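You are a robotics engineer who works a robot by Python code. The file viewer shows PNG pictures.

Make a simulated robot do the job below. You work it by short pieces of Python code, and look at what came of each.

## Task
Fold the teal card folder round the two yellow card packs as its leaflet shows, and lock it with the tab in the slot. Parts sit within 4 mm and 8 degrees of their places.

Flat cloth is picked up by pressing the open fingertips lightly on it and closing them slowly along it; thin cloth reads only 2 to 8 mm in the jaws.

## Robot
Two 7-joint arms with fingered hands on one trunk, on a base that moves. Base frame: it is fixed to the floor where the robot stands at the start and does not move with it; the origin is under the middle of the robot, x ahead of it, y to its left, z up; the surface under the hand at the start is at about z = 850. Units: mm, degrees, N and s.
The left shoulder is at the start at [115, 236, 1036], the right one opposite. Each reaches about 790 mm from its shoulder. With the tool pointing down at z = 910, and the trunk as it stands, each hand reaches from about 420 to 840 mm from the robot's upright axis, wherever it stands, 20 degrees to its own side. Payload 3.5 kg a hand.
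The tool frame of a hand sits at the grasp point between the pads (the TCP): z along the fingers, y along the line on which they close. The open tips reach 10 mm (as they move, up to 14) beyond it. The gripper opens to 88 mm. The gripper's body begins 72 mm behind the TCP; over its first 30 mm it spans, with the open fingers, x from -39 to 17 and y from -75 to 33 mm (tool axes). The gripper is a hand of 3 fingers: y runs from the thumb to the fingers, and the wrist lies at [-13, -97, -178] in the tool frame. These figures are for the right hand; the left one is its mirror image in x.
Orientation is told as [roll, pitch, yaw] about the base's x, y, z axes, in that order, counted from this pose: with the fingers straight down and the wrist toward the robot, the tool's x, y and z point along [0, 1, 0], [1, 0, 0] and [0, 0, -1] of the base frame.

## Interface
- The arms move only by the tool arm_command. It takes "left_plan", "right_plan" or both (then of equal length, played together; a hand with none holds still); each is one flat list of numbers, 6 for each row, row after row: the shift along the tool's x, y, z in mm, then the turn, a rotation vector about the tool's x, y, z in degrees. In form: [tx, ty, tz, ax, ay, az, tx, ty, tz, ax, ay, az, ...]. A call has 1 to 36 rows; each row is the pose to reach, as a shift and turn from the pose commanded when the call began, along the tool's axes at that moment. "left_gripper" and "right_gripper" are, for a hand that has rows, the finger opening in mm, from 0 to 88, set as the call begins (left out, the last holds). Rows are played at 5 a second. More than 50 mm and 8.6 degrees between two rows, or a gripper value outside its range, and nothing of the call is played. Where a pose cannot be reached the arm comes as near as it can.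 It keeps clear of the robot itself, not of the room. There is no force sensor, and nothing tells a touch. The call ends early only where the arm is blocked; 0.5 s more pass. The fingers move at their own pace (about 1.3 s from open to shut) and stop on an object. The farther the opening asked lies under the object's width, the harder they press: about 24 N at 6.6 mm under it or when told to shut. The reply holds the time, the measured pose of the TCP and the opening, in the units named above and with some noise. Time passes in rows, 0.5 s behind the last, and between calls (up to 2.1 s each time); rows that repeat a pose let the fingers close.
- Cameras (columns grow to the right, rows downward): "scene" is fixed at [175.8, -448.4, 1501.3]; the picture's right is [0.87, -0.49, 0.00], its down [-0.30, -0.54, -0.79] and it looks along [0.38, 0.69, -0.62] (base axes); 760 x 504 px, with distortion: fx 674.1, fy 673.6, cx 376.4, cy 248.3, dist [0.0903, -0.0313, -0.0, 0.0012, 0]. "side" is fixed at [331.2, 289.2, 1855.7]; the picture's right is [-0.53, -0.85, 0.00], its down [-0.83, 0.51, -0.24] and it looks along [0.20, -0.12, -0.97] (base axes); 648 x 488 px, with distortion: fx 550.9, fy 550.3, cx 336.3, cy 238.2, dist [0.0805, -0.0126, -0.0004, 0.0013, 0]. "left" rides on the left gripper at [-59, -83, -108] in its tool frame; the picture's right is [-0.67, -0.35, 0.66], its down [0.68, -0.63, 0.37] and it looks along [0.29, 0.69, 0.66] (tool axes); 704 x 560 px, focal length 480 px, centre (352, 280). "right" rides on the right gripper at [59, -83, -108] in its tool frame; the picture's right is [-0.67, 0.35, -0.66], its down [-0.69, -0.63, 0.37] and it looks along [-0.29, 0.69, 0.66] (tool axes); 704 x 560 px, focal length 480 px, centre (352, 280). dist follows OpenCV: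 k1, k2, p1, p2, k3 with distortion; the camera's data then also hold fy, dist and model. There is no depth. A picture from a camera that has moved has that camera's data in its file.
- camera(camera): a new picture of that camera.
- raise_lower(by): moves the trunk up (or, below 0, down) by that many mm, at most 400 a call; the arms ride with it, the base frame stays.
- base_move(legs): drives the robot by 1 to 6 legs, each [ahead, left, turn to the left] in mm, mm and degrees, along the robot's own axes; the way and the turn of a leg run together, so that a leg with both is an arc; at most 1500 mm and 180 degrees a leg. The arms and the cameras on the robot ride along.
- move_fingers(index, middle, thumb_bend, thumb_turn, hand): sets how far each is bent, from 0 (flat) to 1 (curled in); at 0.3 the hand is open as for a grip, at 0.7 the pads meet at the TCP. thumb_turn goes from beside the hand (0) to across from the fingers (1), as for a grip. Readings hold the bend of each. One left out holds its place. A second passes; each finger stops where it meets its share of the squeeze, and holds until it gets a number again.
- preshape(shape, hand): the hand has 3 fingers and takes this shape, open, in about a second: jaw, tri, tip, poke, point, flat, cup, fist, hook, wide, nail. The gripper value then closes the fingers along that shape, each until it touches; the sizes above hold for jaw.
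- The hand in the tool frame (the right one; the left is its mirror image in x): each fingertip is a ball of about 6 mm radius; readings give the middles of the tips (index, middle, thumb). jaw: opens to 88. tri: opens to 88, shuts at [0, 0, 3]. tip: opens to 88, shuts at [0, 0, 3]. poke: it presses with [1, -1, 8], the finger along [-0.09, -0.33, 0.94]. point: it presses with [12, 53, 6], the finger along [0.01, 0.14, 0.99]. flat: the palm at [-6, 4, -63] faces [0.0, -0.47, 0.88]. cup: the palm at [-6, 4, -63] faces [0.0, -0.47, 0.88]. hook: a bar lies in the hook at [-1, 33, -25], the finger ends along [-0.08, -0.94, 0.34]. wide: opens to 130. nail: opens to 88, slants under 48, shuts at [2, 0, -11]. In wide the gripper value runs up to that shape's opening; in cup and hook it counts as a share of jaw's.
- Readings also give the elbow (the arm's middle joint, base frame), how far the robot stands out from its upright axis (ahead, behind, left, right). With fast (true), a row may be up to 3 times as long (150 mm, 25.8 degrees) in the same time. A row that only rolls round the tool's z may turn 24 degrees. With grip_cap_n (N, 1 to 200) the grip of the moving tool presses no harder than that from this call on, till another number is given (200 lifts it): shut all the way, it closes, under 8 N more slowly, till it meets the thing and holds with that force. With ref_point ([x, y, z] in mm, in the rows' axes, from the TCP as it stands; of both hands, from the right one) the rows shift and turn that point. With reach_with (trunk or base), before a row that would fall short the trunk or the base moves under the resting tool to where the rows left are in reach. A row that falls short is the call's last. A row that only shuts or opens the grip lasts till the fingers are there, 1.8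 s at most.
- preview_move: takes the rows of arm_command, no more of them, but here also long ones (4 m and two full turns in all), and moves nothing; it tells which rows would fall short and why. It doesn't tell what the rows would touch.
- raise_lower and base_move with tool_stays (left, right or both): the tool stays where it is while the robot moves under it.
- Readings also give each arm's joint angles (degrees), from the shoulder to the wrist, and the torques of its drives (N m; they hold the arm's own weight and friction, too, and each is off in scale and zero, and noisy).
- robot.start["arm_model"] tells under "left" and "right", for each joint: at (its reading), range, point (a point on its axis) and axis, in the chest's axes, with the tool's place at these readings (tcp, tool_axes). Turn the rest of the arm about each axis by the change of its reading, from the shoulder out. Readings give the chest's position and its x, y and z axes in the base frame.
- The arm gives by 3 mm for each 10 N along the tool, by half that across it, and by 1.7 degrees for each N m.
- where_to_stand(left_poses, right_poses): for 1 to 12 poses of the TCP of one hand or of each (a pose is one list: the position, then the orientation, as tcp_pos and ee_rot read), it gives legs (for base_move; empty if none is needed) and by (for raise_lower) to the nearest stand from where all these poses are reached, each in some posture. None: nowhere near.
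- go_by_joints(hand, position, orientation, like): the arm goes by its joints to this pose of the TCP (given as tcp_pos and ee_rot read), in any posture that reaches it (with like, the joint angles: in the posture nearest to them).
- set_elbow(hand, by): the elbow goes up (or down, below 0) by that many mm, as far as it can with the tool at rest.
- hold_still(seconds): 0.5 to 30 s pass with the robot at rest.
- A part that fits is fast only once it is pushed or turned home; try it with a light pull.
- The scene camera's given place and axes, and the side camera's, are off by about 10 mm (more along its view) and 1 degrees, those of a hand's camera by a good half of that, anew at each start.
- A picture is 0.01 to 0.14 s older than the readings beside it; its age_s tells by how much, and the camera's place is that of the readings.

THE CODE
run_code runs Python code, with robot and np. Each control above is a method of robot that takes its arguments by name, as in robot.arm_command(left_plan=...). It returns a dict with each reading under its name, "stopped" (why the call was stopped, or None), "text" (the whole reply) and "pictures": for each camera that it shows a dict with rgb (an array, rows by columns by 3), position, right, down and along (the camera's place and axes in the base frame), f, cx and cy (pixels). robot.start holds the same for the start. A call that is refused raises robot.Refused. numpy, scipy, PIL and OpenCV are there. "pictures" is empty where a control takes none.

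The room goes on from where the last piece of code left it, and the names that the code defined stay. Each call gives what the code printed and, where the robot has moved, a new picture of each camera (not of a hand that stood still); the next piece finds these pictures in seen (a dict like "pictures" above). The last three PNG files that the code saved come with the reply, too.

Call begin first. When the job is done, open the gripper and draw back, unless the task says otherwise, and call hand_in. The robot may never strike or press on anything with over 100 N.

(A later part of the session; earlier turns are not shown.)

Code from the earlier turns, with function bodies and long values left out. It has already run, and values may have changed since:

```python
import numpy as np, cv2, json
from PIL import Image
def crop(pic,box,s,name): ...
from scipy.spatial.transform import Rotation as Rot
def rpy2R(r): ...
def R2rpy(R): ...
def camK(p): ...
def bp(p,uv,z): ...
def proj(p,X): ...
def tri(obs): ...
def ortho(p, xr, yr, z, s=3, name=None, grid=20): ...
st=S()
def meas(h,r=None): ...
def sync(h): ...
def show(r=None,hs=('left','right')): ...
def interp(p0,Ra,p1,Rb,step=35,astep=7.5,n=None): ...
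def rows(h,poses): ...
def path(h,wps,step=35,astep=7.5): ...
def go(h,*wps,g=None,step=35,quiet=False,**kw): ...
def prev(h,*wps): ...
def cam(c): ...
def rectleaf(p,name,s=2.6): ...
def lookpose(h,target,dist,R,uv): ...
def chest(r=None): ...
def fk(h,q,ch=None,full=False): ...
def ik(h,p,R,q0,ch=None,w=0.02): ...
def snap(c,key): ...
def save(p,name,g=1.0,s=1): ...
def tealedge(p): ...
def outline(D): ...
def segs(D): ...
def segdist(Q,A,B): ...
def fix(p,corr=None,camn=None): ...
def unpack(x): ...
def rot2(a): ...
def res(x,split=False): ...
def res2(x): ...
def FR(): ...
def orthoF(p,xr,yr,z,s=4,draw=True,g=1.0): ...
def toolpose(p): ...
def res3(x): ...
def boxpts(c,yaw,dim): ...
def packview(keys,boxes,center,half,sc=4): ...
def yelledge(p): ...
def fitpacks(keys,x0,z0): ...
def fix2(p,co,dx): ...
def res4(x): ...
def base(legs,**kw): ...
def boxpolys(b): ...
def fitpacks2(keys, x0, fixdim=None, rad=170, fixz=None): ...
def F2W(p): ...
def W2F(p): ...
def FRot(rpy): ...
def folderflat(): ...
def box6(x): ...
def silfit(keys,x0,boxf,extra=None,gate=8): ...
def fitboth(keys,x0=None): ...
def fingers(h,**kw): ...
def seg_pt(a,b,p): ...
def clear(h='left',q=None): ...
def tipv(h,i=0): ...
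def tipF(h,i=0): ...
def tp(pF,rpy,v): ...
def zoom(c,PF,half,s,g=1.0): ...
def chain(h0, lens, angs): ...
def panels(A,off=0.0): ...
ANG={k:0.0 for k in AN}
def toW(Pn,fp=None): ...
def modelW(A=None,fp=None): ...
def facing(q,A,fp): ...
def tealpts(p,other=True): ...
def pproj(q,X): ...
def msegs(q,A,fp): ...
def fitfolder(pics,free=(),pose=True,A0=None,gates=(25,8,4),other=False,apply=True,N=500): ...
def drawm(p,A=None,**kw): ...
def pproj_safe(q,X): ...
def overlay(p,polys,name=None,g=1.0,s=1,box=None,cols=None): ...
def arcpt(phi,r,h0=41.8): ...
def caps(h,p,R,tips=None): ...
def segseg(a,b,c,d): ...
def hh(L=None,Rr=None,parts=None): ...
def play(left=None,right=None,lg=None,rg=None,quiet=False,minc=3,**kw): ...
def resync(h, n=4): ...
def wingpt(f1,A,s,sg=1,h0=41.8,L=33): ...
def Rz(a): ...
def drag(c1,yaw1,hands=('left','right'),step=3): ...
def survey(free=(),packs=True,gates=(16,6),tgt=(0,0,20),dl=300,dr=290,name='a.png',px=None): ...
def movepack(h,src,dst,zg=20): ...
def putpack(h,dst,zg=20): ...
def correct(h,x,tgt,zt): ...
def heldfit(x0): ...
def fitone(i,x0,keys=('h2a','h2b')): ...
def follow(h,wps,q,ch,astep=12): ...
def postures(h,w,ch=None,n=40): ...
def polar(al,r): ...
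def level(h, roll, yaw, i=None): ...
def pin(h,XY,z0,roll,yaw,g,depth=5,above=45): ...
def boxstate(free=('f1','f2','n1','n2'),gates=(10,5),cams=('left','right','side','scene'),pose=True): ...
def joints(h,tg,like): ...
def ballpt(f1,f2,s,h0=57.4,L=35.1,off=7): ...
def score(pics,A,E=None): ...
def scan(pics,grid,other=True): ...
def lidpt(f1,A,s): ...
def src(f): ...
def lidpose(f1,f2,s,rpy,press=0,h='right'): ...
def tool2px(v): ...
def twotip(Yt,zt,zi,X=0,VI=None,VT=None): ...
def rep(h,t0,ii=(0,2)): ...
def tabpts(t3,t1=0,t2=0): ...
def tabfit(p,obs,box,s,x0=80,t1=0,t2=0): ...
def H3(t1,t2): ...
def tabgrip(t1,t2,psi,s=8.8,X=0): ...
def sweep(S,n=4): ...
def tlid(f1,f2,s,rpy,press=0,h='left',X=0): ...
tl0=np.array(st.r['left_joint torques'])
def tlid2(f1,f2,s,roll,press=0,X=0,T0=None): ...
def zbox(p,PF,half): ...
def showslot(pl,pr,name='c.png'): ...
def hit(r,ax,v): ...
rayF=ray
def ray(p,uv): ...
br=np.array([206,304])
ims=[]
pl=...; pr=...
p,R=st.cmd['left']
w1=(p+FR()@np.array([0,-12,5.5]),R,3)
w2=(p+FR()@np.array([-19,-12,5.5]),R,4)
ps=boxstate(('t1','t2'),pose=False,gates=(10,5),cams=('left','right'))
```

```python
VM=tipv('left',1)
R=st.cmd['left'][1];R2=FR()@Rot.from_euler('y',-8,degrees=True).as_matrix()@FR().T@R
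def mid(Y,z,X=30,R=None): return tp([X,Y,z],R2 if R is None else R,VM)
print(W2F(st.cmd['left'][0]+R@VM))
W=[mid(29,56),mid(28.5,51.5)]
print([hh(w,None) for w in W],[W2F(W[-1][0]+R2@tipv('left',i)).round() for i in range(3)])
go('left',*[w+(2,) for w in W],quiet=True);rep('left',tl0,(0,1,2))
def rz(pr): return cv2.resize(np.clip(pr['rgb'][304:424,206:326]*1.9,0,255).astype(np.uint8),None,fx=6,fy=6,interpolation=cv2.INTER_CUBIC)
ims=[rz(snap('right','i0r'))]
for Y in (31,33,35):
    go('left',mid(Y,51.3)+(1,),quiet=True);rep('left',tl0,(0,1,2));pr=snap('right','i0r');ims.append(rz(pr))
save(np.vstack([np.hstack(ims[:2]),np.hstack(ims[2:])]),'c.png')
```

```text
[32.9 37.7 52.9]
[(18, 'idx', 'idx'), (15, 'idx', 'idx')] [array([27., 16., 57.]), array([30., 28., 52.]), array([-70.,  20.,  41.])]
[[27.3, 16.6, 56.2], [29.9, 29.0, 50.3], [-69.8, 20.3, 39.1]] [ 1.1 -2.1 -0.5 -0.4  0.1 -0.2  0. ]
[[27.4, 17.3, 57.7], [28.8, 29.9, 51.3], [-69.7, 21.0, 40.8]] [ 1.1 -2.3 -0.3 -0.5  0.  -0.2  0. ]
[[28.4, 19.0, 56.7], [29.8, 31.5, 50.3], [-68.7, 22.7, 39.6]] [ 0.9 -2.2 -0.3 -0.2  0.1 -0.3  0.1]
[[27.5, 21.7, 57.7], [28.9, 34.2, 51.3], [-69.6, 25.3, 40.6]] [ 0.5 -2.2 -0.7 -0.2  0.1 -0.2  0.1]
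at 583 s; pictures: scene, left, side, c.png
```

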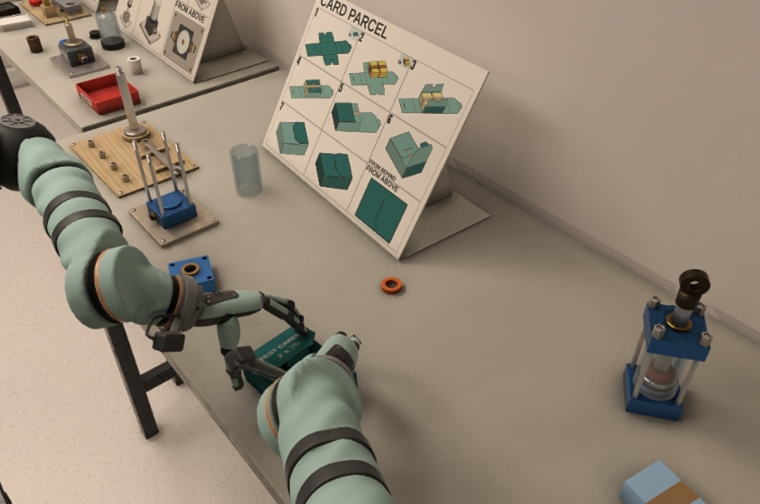

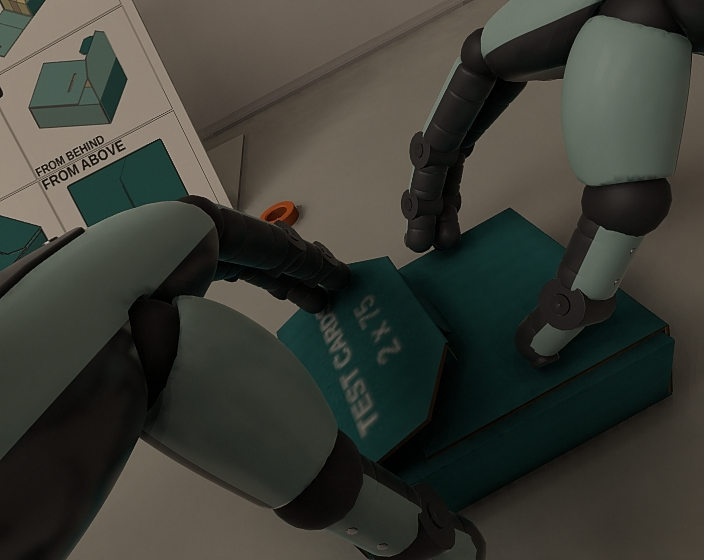

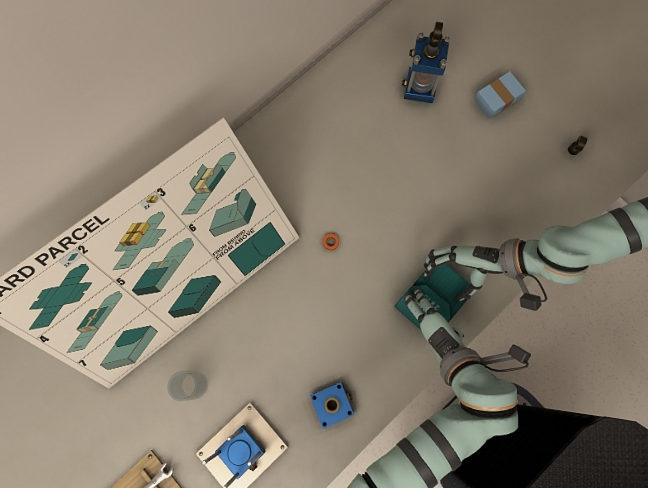

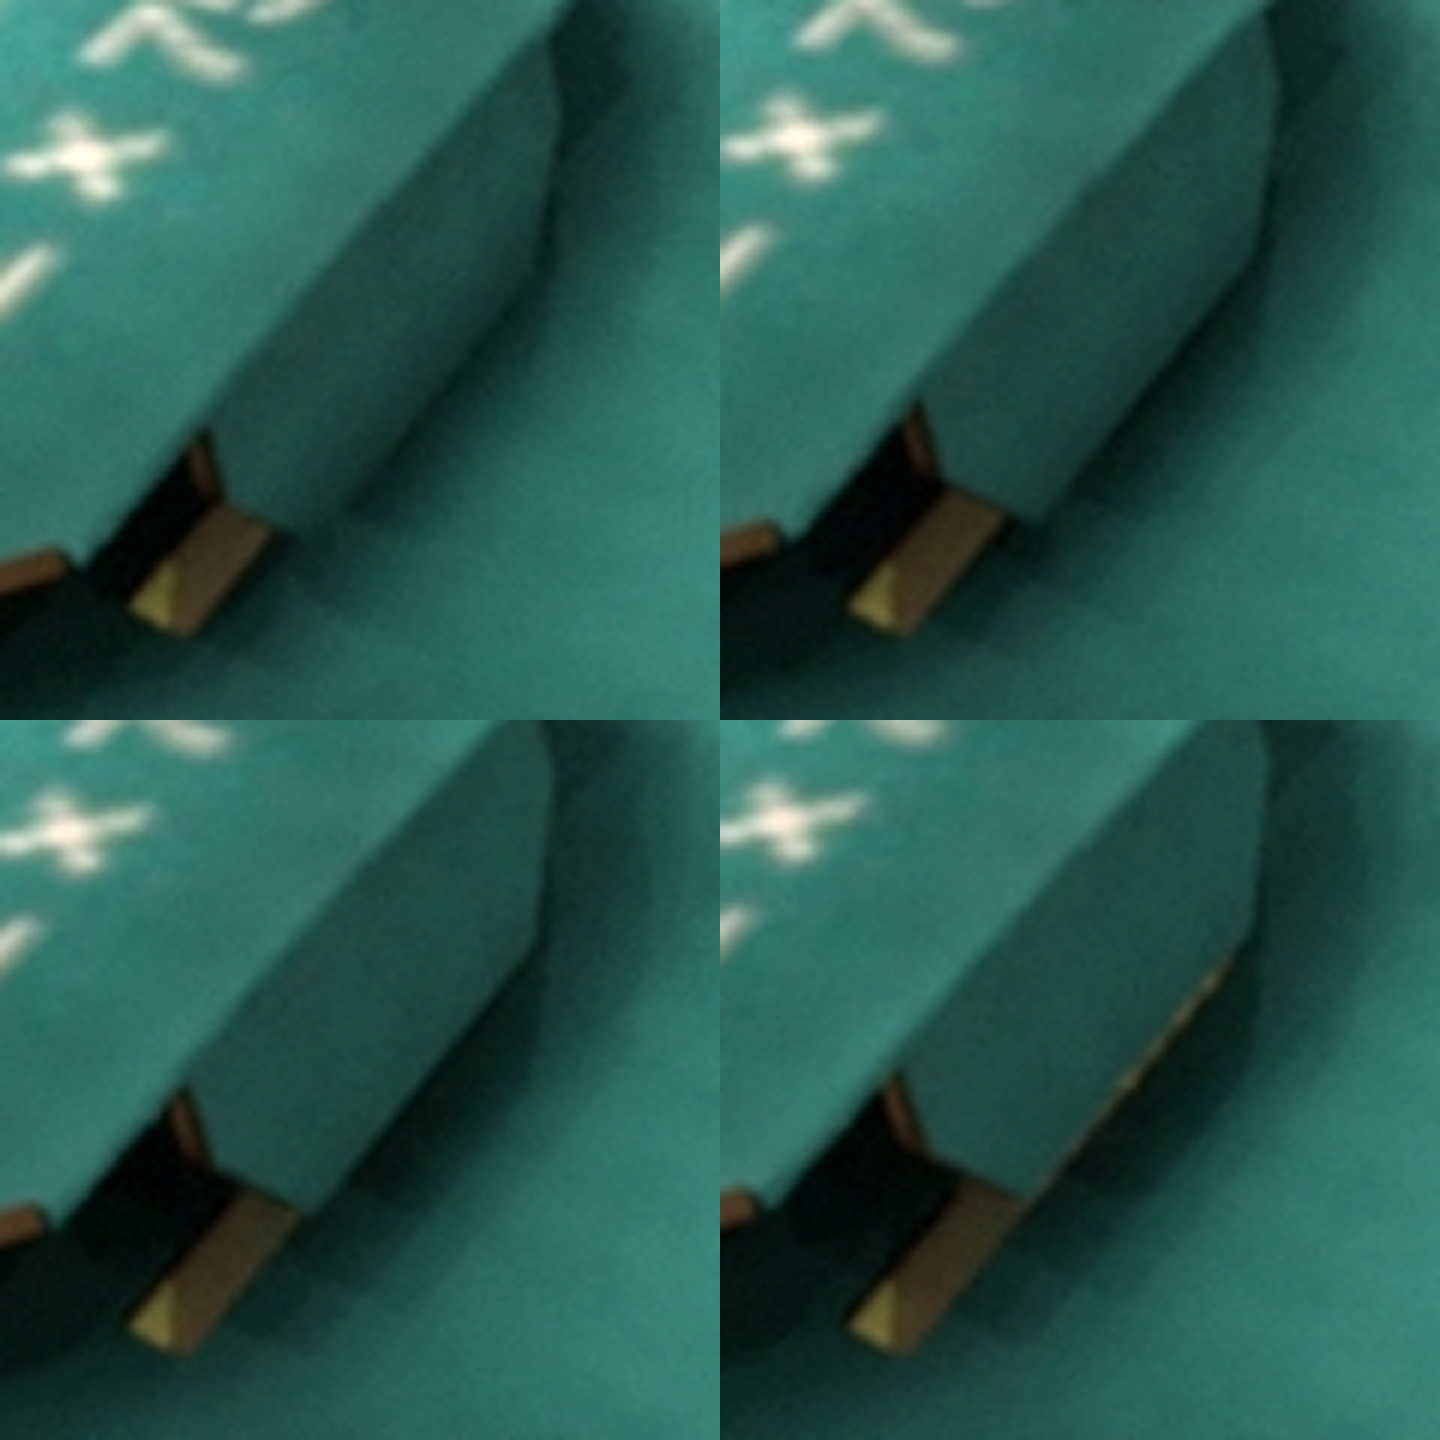

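```python
pl0=snap('left','j0l');pr0=snap('right','j0r')
go('left',mid(38.5,49.5)+(1,),quiet=True);rep('left',tl0,(0,1,2))
pl1=snap('left','j1l');pr1=snap('right','j1r')
def crop(p,b,g,s): return cv2.resize(np.clip(p['rgb'][b[1]:b[3],b[0]:b[2]]*g,0,255).astype(np.uint8),None,fx=s,fy=s,interpolation=cv2.INTER_CUBIC)
save(np.hstack([crop(p,(260,220,440,400),3,4) for p in (pl0,pl1)]),'a.png')
save(np.vstack([crop(p,(0,220,330,460),1.6,3) for p in (pr0,pr1)]),'b.png')
save(np.hstack([rz(pr0),rz(pr1)]),'c.png')
```

```text
[[27.0, 26.2, 55.4], [28.4, 38.7, 49.0], [-70.0, 29.8, 38.3]] [ 0.1 -3.  -1.  -0.7  0.1 -0.1 -0. ]
at 587 s; pictures: scene, left, side, a.png, b.png, c.png
```

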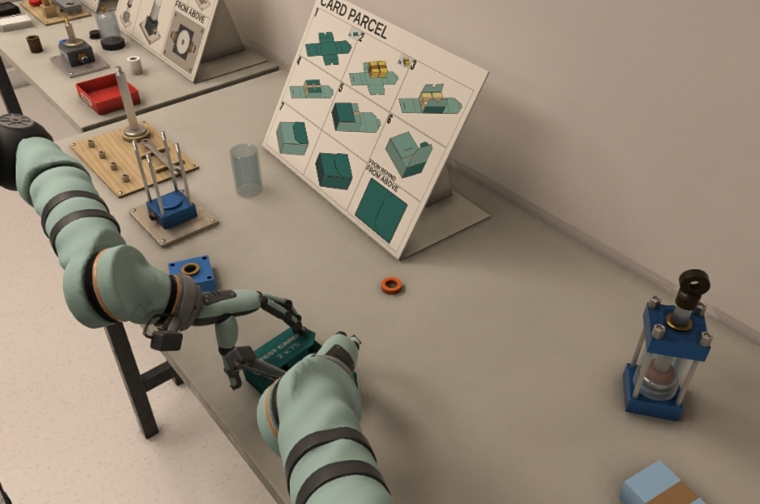

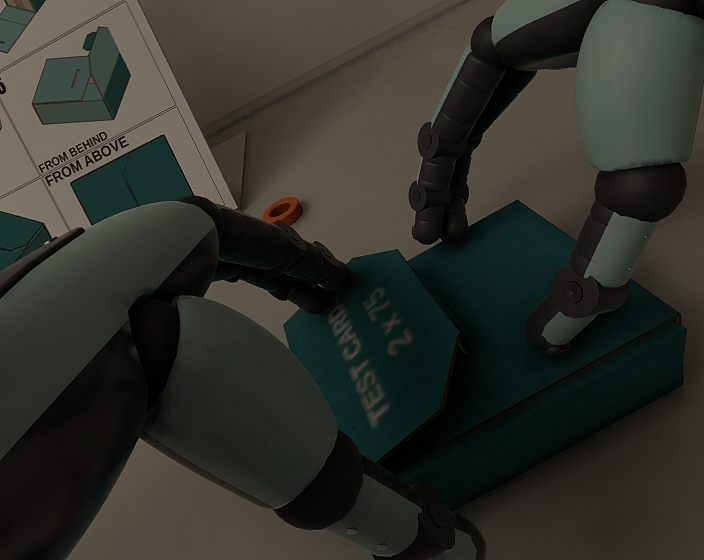

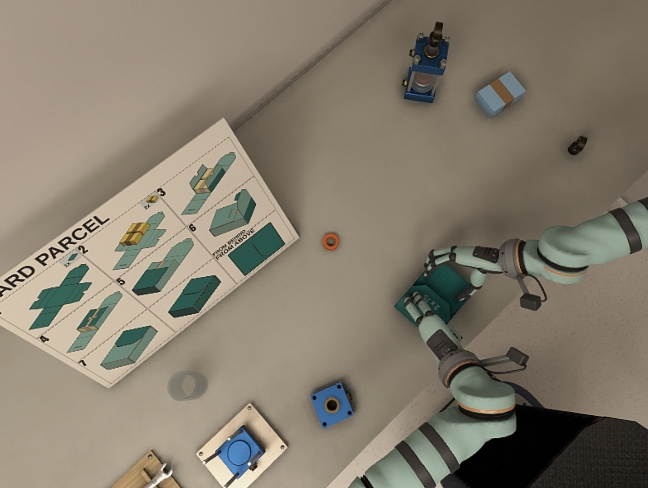

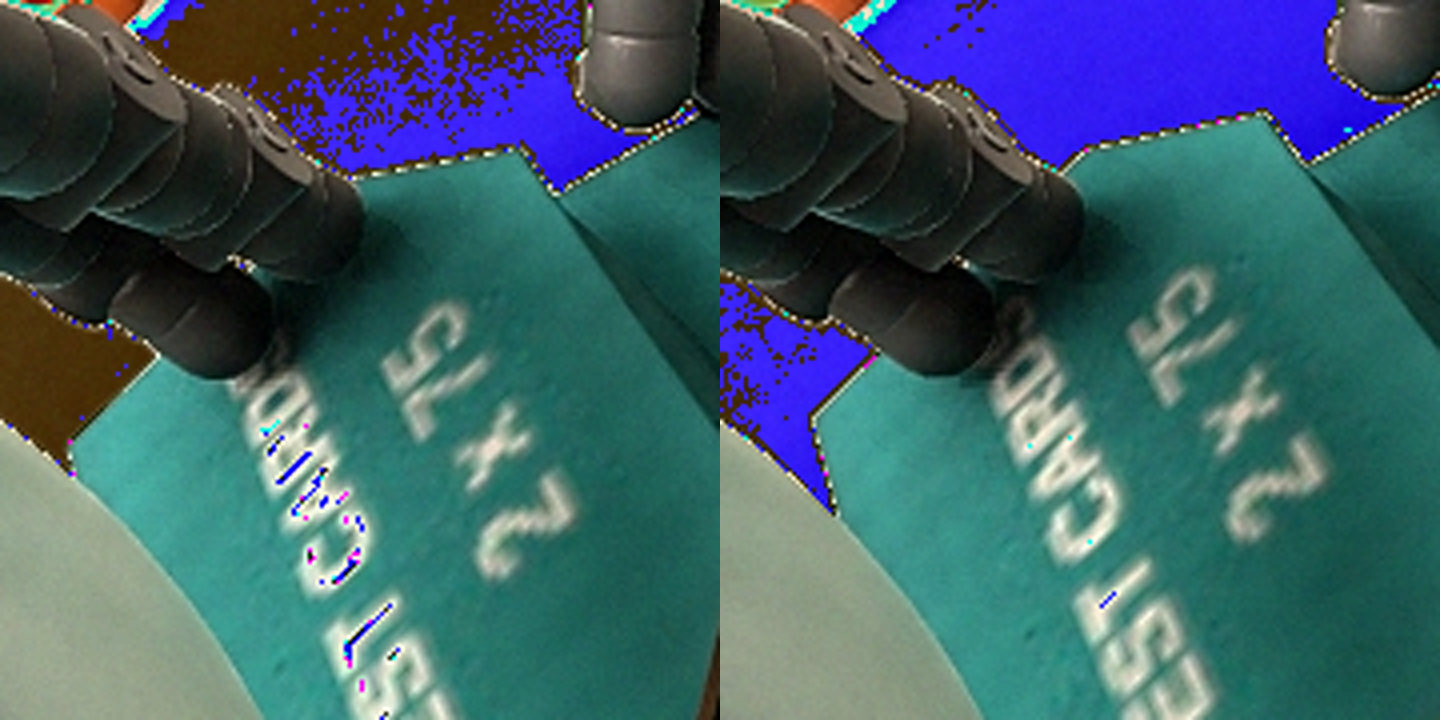

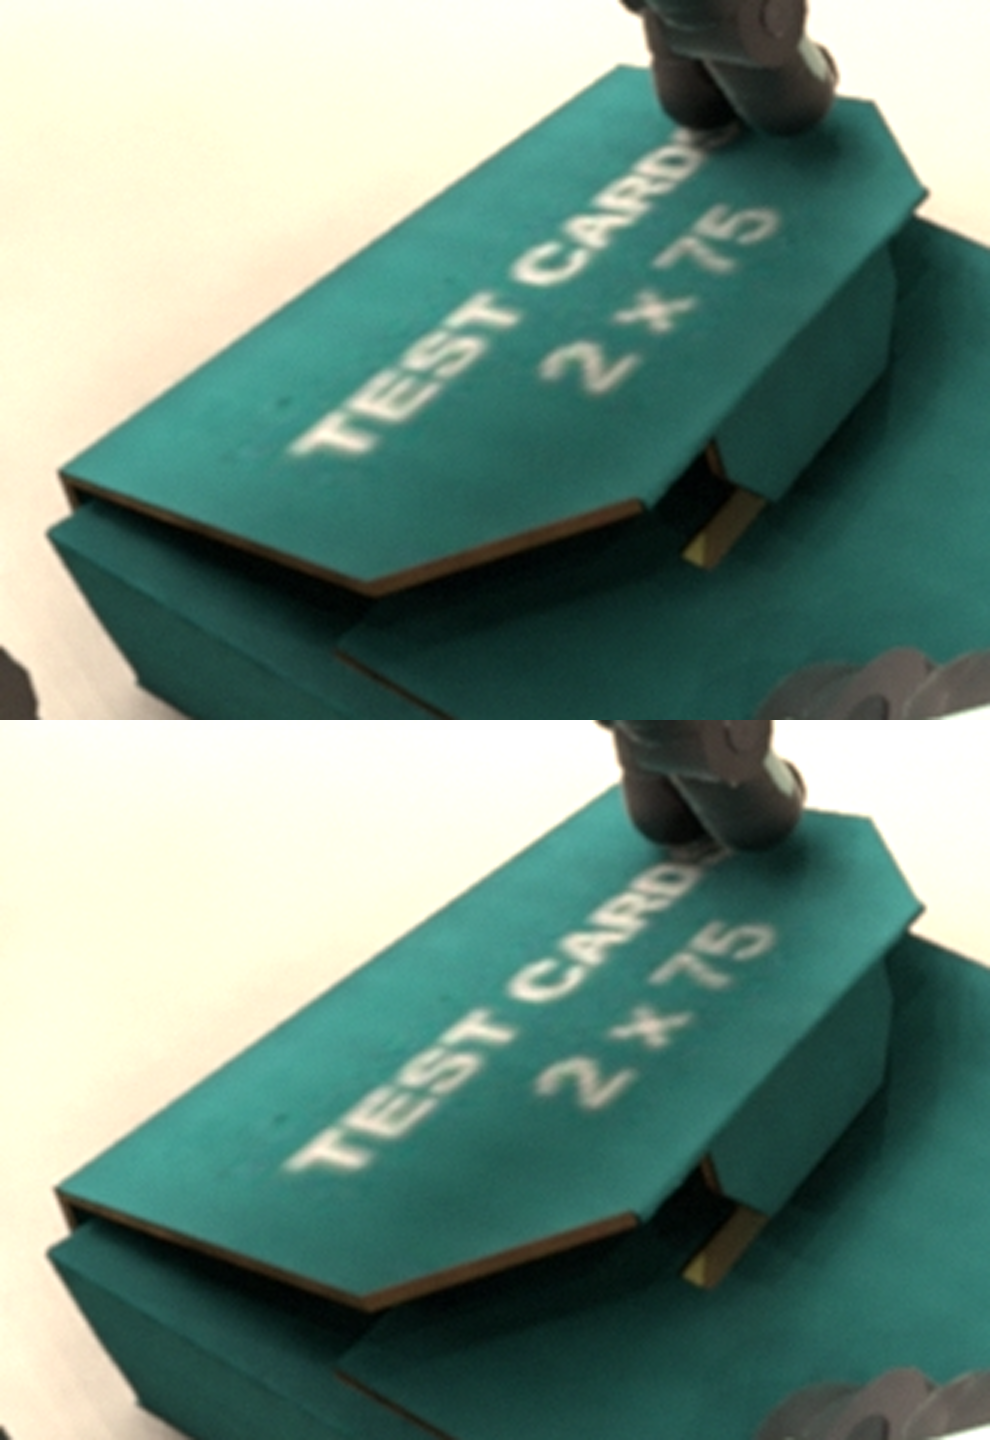

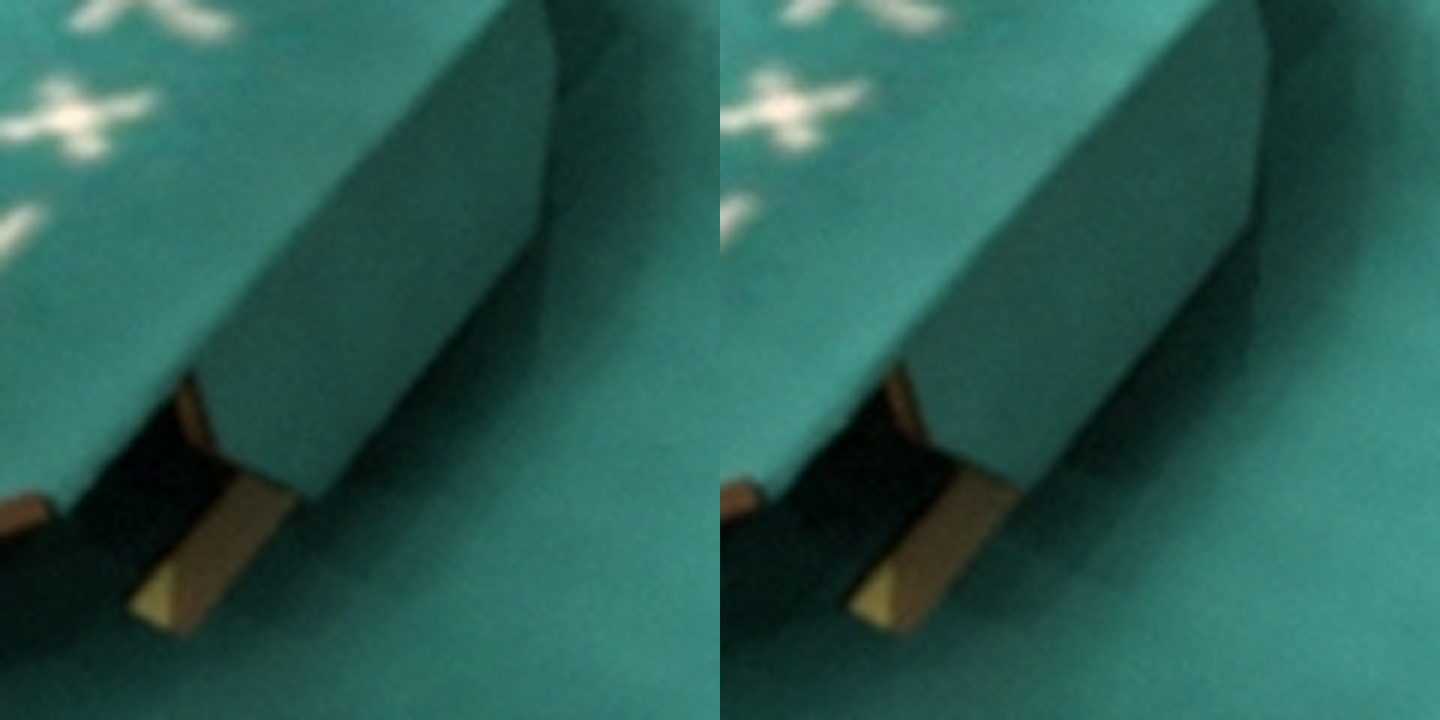

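```python
out=[]
for Y,z,t1,t2 in ((44,57,90,58),(56,66,84,48),(72,72,70,45),(95,80,60,43)):
    go('left',mid(Y,z)+(3,),quiet=True)
    ANG.update(t1=t1,t2=t2)
    ps=boxstate(('t1','t2'),pose=False,gates=(25,10,5),cams=('left','right'));print(tipF('left',0).round(1),tipF('left',1).round(1));out.append(ps[1])
    drawm(ps[1],name='d%d.png'%len(out))
save(np.vstack([np.hstack([np.array(Image.open('d%d.png'%k))[:,:,:3] for k in kk]) for kk in ((1,2),(3,4))]),'a.png')
```

```text
folder [349.2  68.6 852.2] 15.9 {'t1': 88.9, 't2': 58.4} n [500, 500] med 0.92
[28.6 30.6 63. ] [29.7 44.  56.1]
folder [349.2  68.6 852.2] 15.9 {'t1': 75.7, 't2': 55.7} n [500, 500] med 0.37
[27.3 42.3 71.8] [29.4 56.3 65.6]
folder [349.2  68.6 852.2] 15.9 {'t1': 70.1, 't2': 41.6} n [500, 500] med 0.38
[27.6 59.5 77.7] [29.7 73.5 71.5]
folder [349.2  68.6 852.2] 15.9 {'t1': 66.3, 't2': 32.5} n [500, 483] med 0.65
[26.6 82.6 84.2] [28.6 96.6 78. ]
at 602 s; pictures: scene, left, side, d3.png, d4.png, a.png
```

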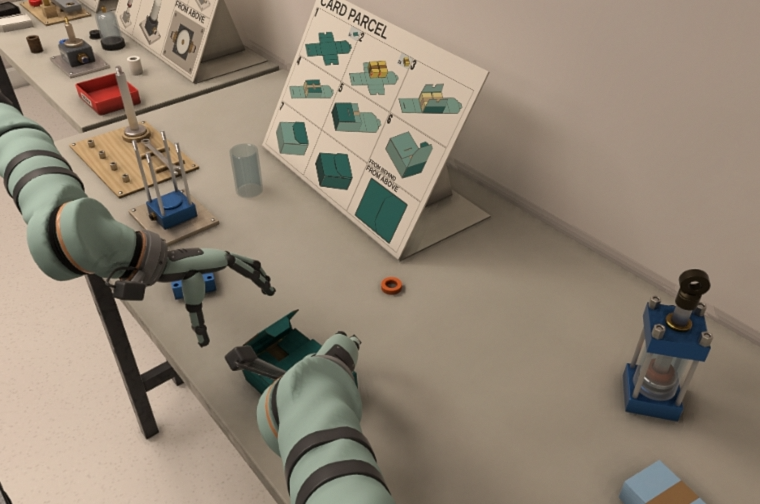

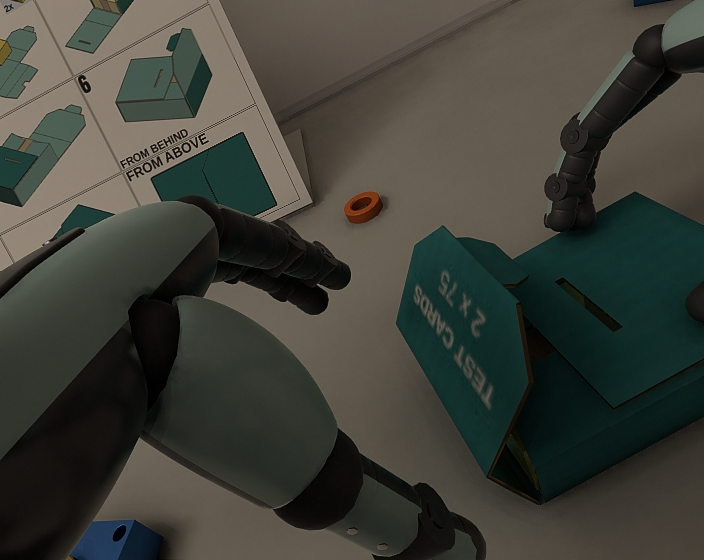

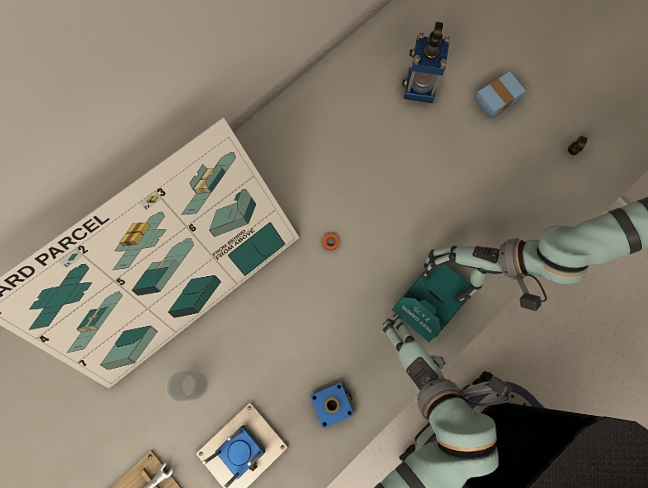

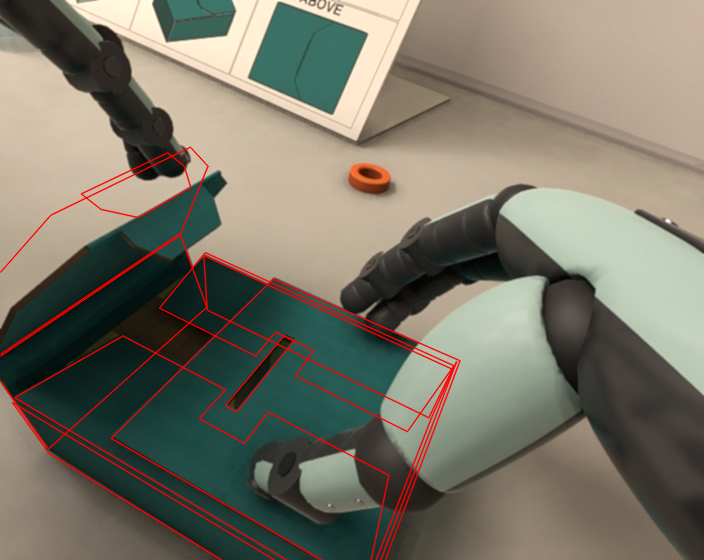

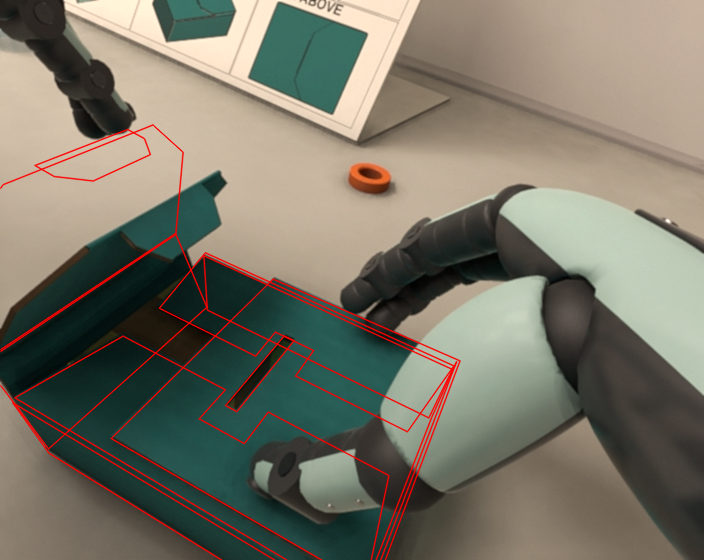

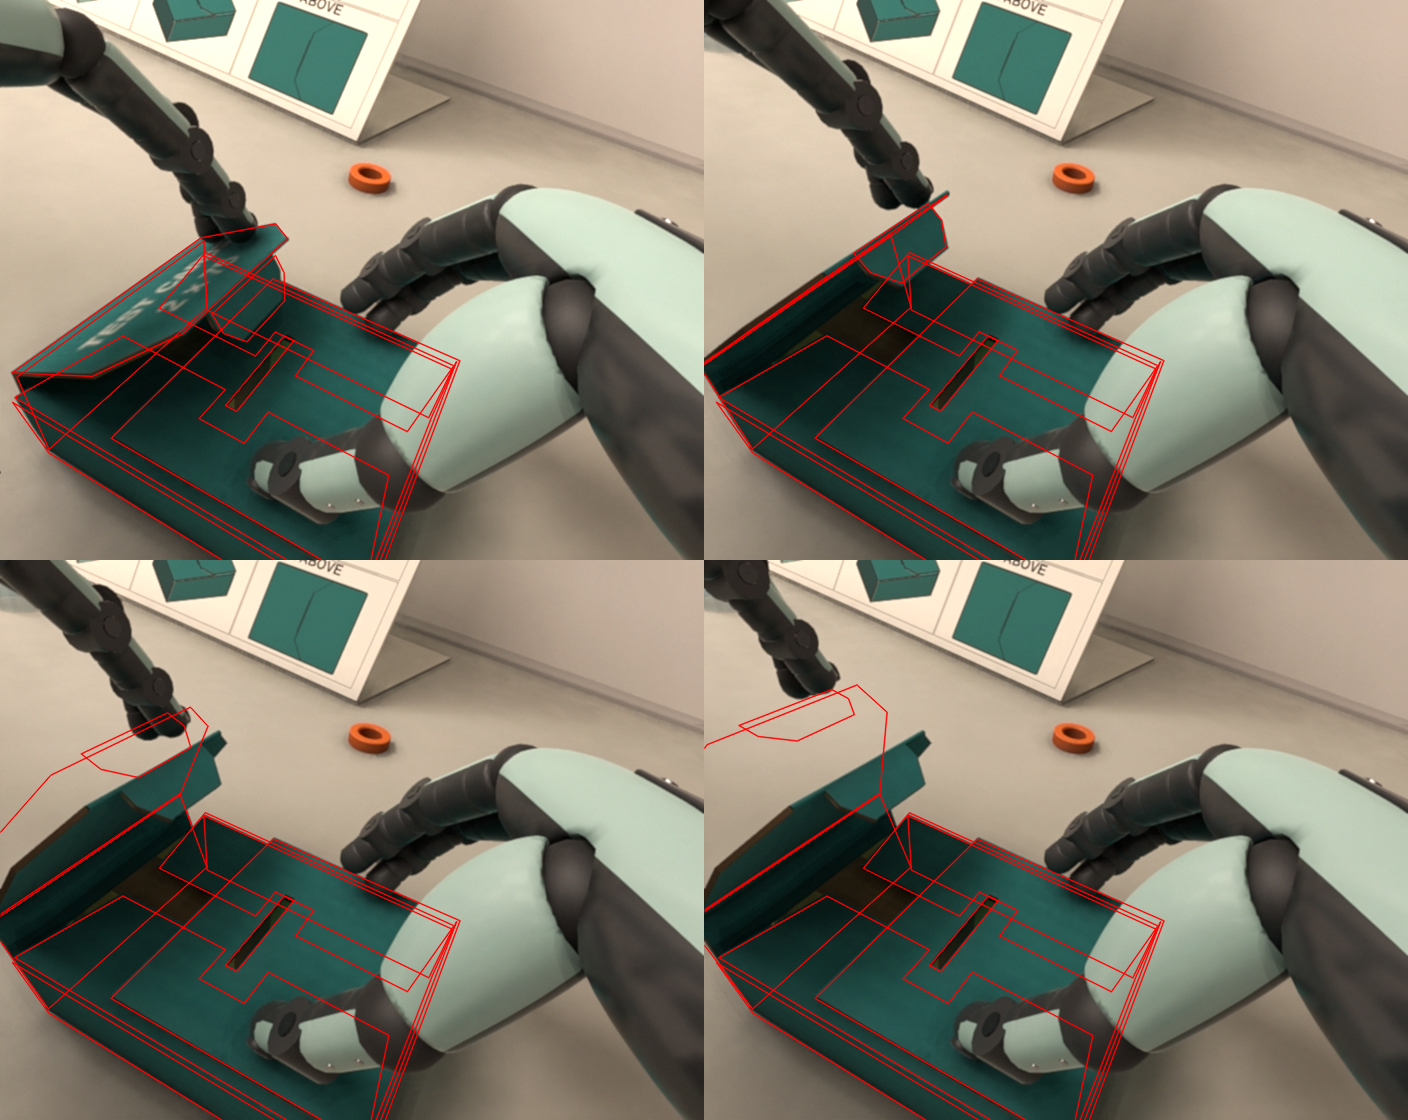

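```python
ANG.update(t1=69,t2=54,t3=88)
ps=boxstate(('t1','t2'),pose=False,gates=(15,8,4),cams=('left','right'))
fitfolder(ps,('t1','t2','t3'),pose=False,gates=(6,3),other=True)
drawm(ps[0],name='a.png',g=2.2,s=2);drawm(ps[1],name='b.png',s=2,g=1.4)
print(st.r['time_s'])
```

```text
folder [349.2  68.6 852.2] 15.9 {'t1': 69.2, 't2': 53.8} n [500, 500] med 0.56
folder [349.2  68.6 852.2] 15.9 {'t1': 69.0, 't2': 53.9, 't3': 85.4} n [500, 500] med 0.46
601.5
at 604 s; pictures: a.png, b.png
```

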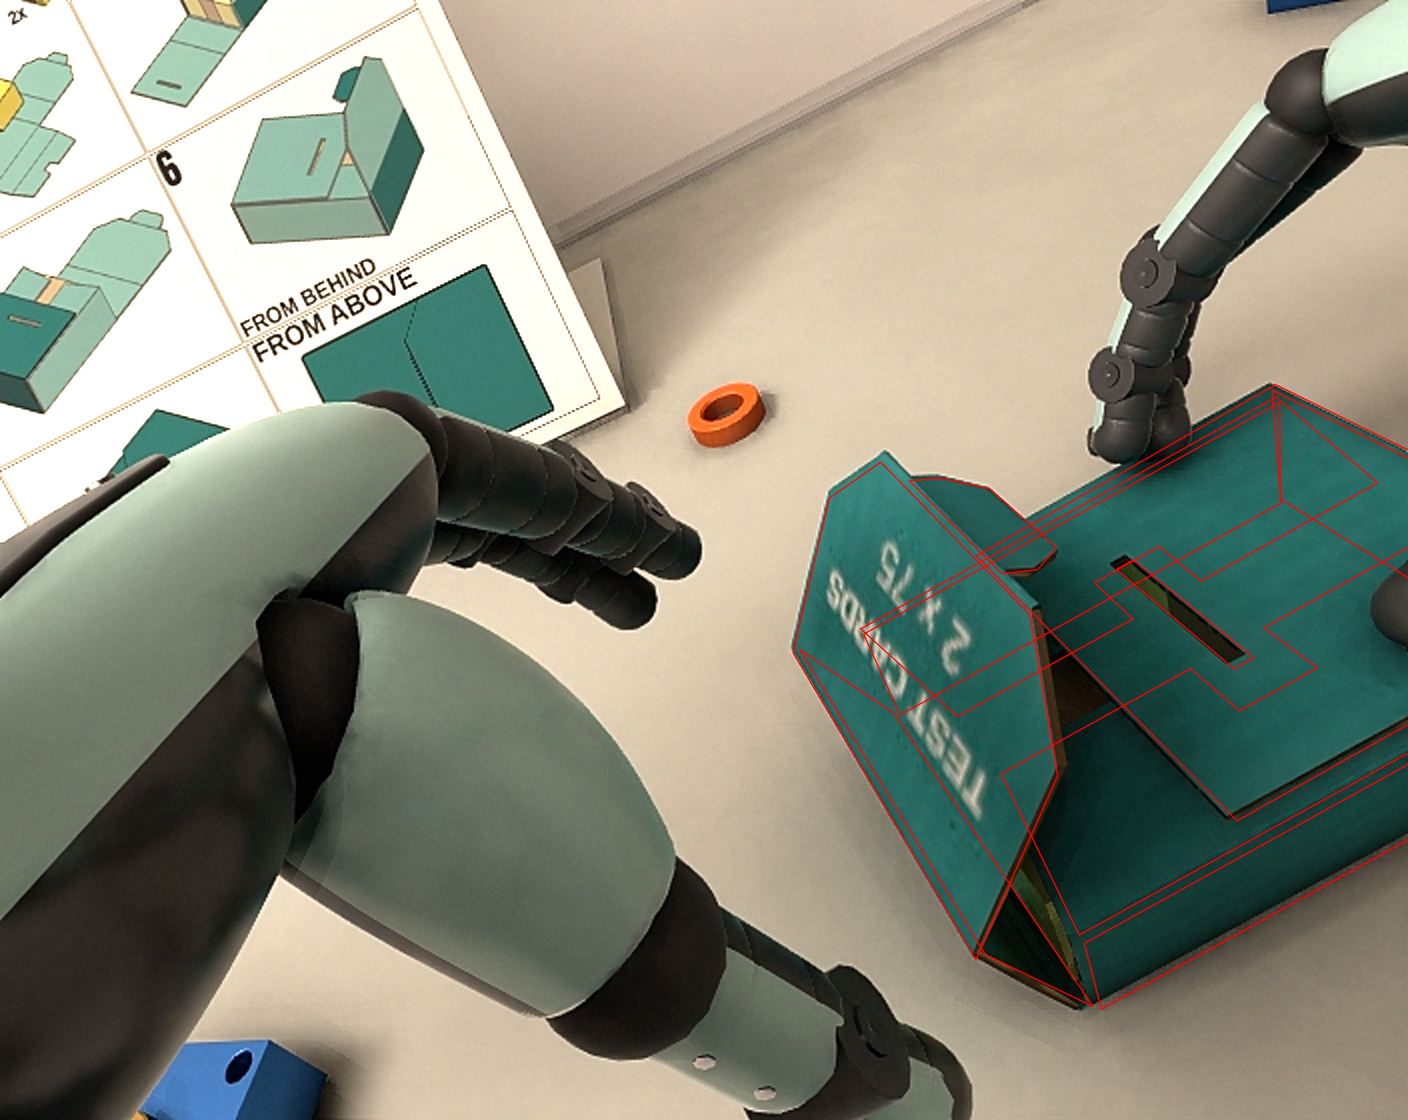

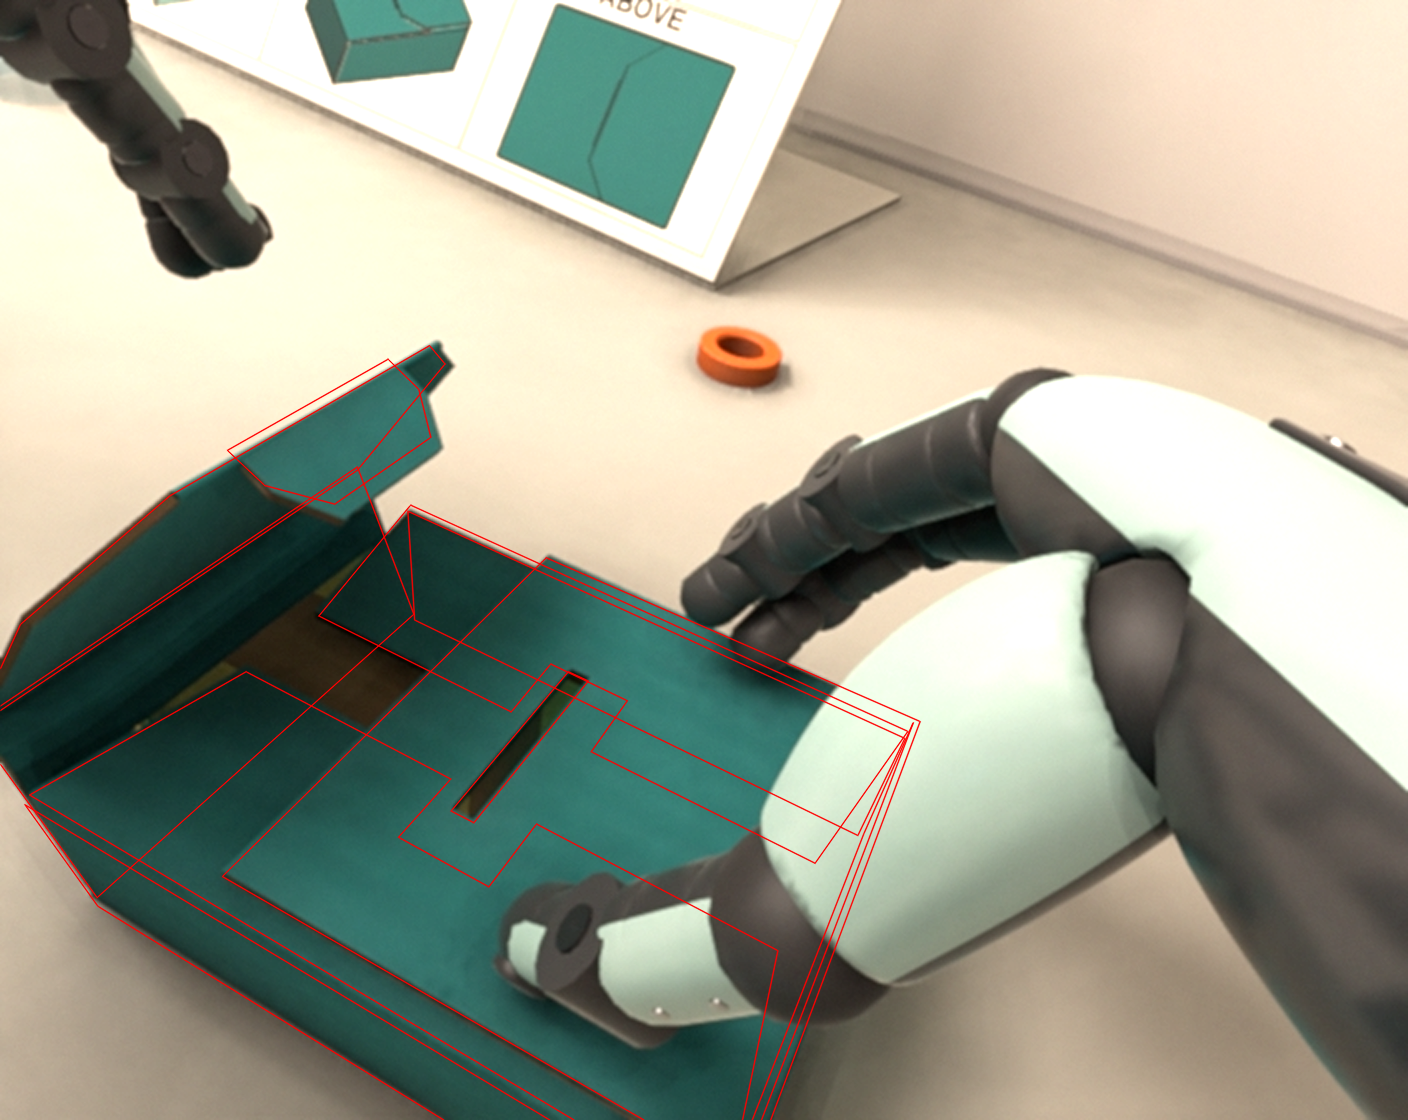

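```python
ANG['t3']=87
fingers('left',middle=0.9)
play(left=[st.cmd['left']]*4,quiet=True)
VI=tipv('left',0);print(st.r['left_fingertips'])
def idx(f1,f2,s,X=22,off=7):
    u,z=ballpt(f1,f2,s,L=38.4,off=off);return tp([X,u,z],R2,VI)
W=[idx(69,54,40,off=17),idx(69,54,40),idx(76,60,38.6),idx(82,68,37.2),idx(85.5,76,36)]
print([hh(w,None) for w in W],[W2F(w[0]+R2@VI).round(1).tolist() for w in W])
go('left',W[0]+(8,),*[w+(2.5,) for w in W[1:]],quiet=True);rep('left',tl0,(0,))
ANG.update(t1=85.5,t2=76)
ps=boxstate(('t1','t2'),pose=False,gates=(10,5),cams=('left','right'));drawm(ps[1],name='a.png',s=2,g=1.3)
save(rz(ps[1]),'c.png')
```

```text
left {'middle': 0.9} [[-5.2, 48.9, 2.5], [10.8, 33.8, 4.3], [-0.4, -49.6, 1.4]] [0.32, 0.44, 0.35, 0.98] None
[[-5.2, 48.9, 2.5], [8.2, 15.1, -2.5], [-0.4, -49.6, 1.4]]
[(68, 'idx', 'idx'), (58, 'idx', 'idx'), (46, 'idx', 'idx'), (35, 'idx', 'idx'), (28, 'idx', 'idx')] [[22.0, 63.6, 77.7], [22.0, 55.2, 72.2], [22.0, 43.8, 68.1], [22.0, 34.0, 61.7], [22.0, 28.5, 55.3]]
[[21.9, 28.5, 55.8]] [ 1.1 -2.7 -0.2 -0.3  0.  -0.3  0. ]
folder [349.2  68.6 852.2] 15.9 {'t1': 90.2, 't2': 67.3} n [500, 500] med 0.55
at 613 s; pictures: scene, left, side, a.png, c.png
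```

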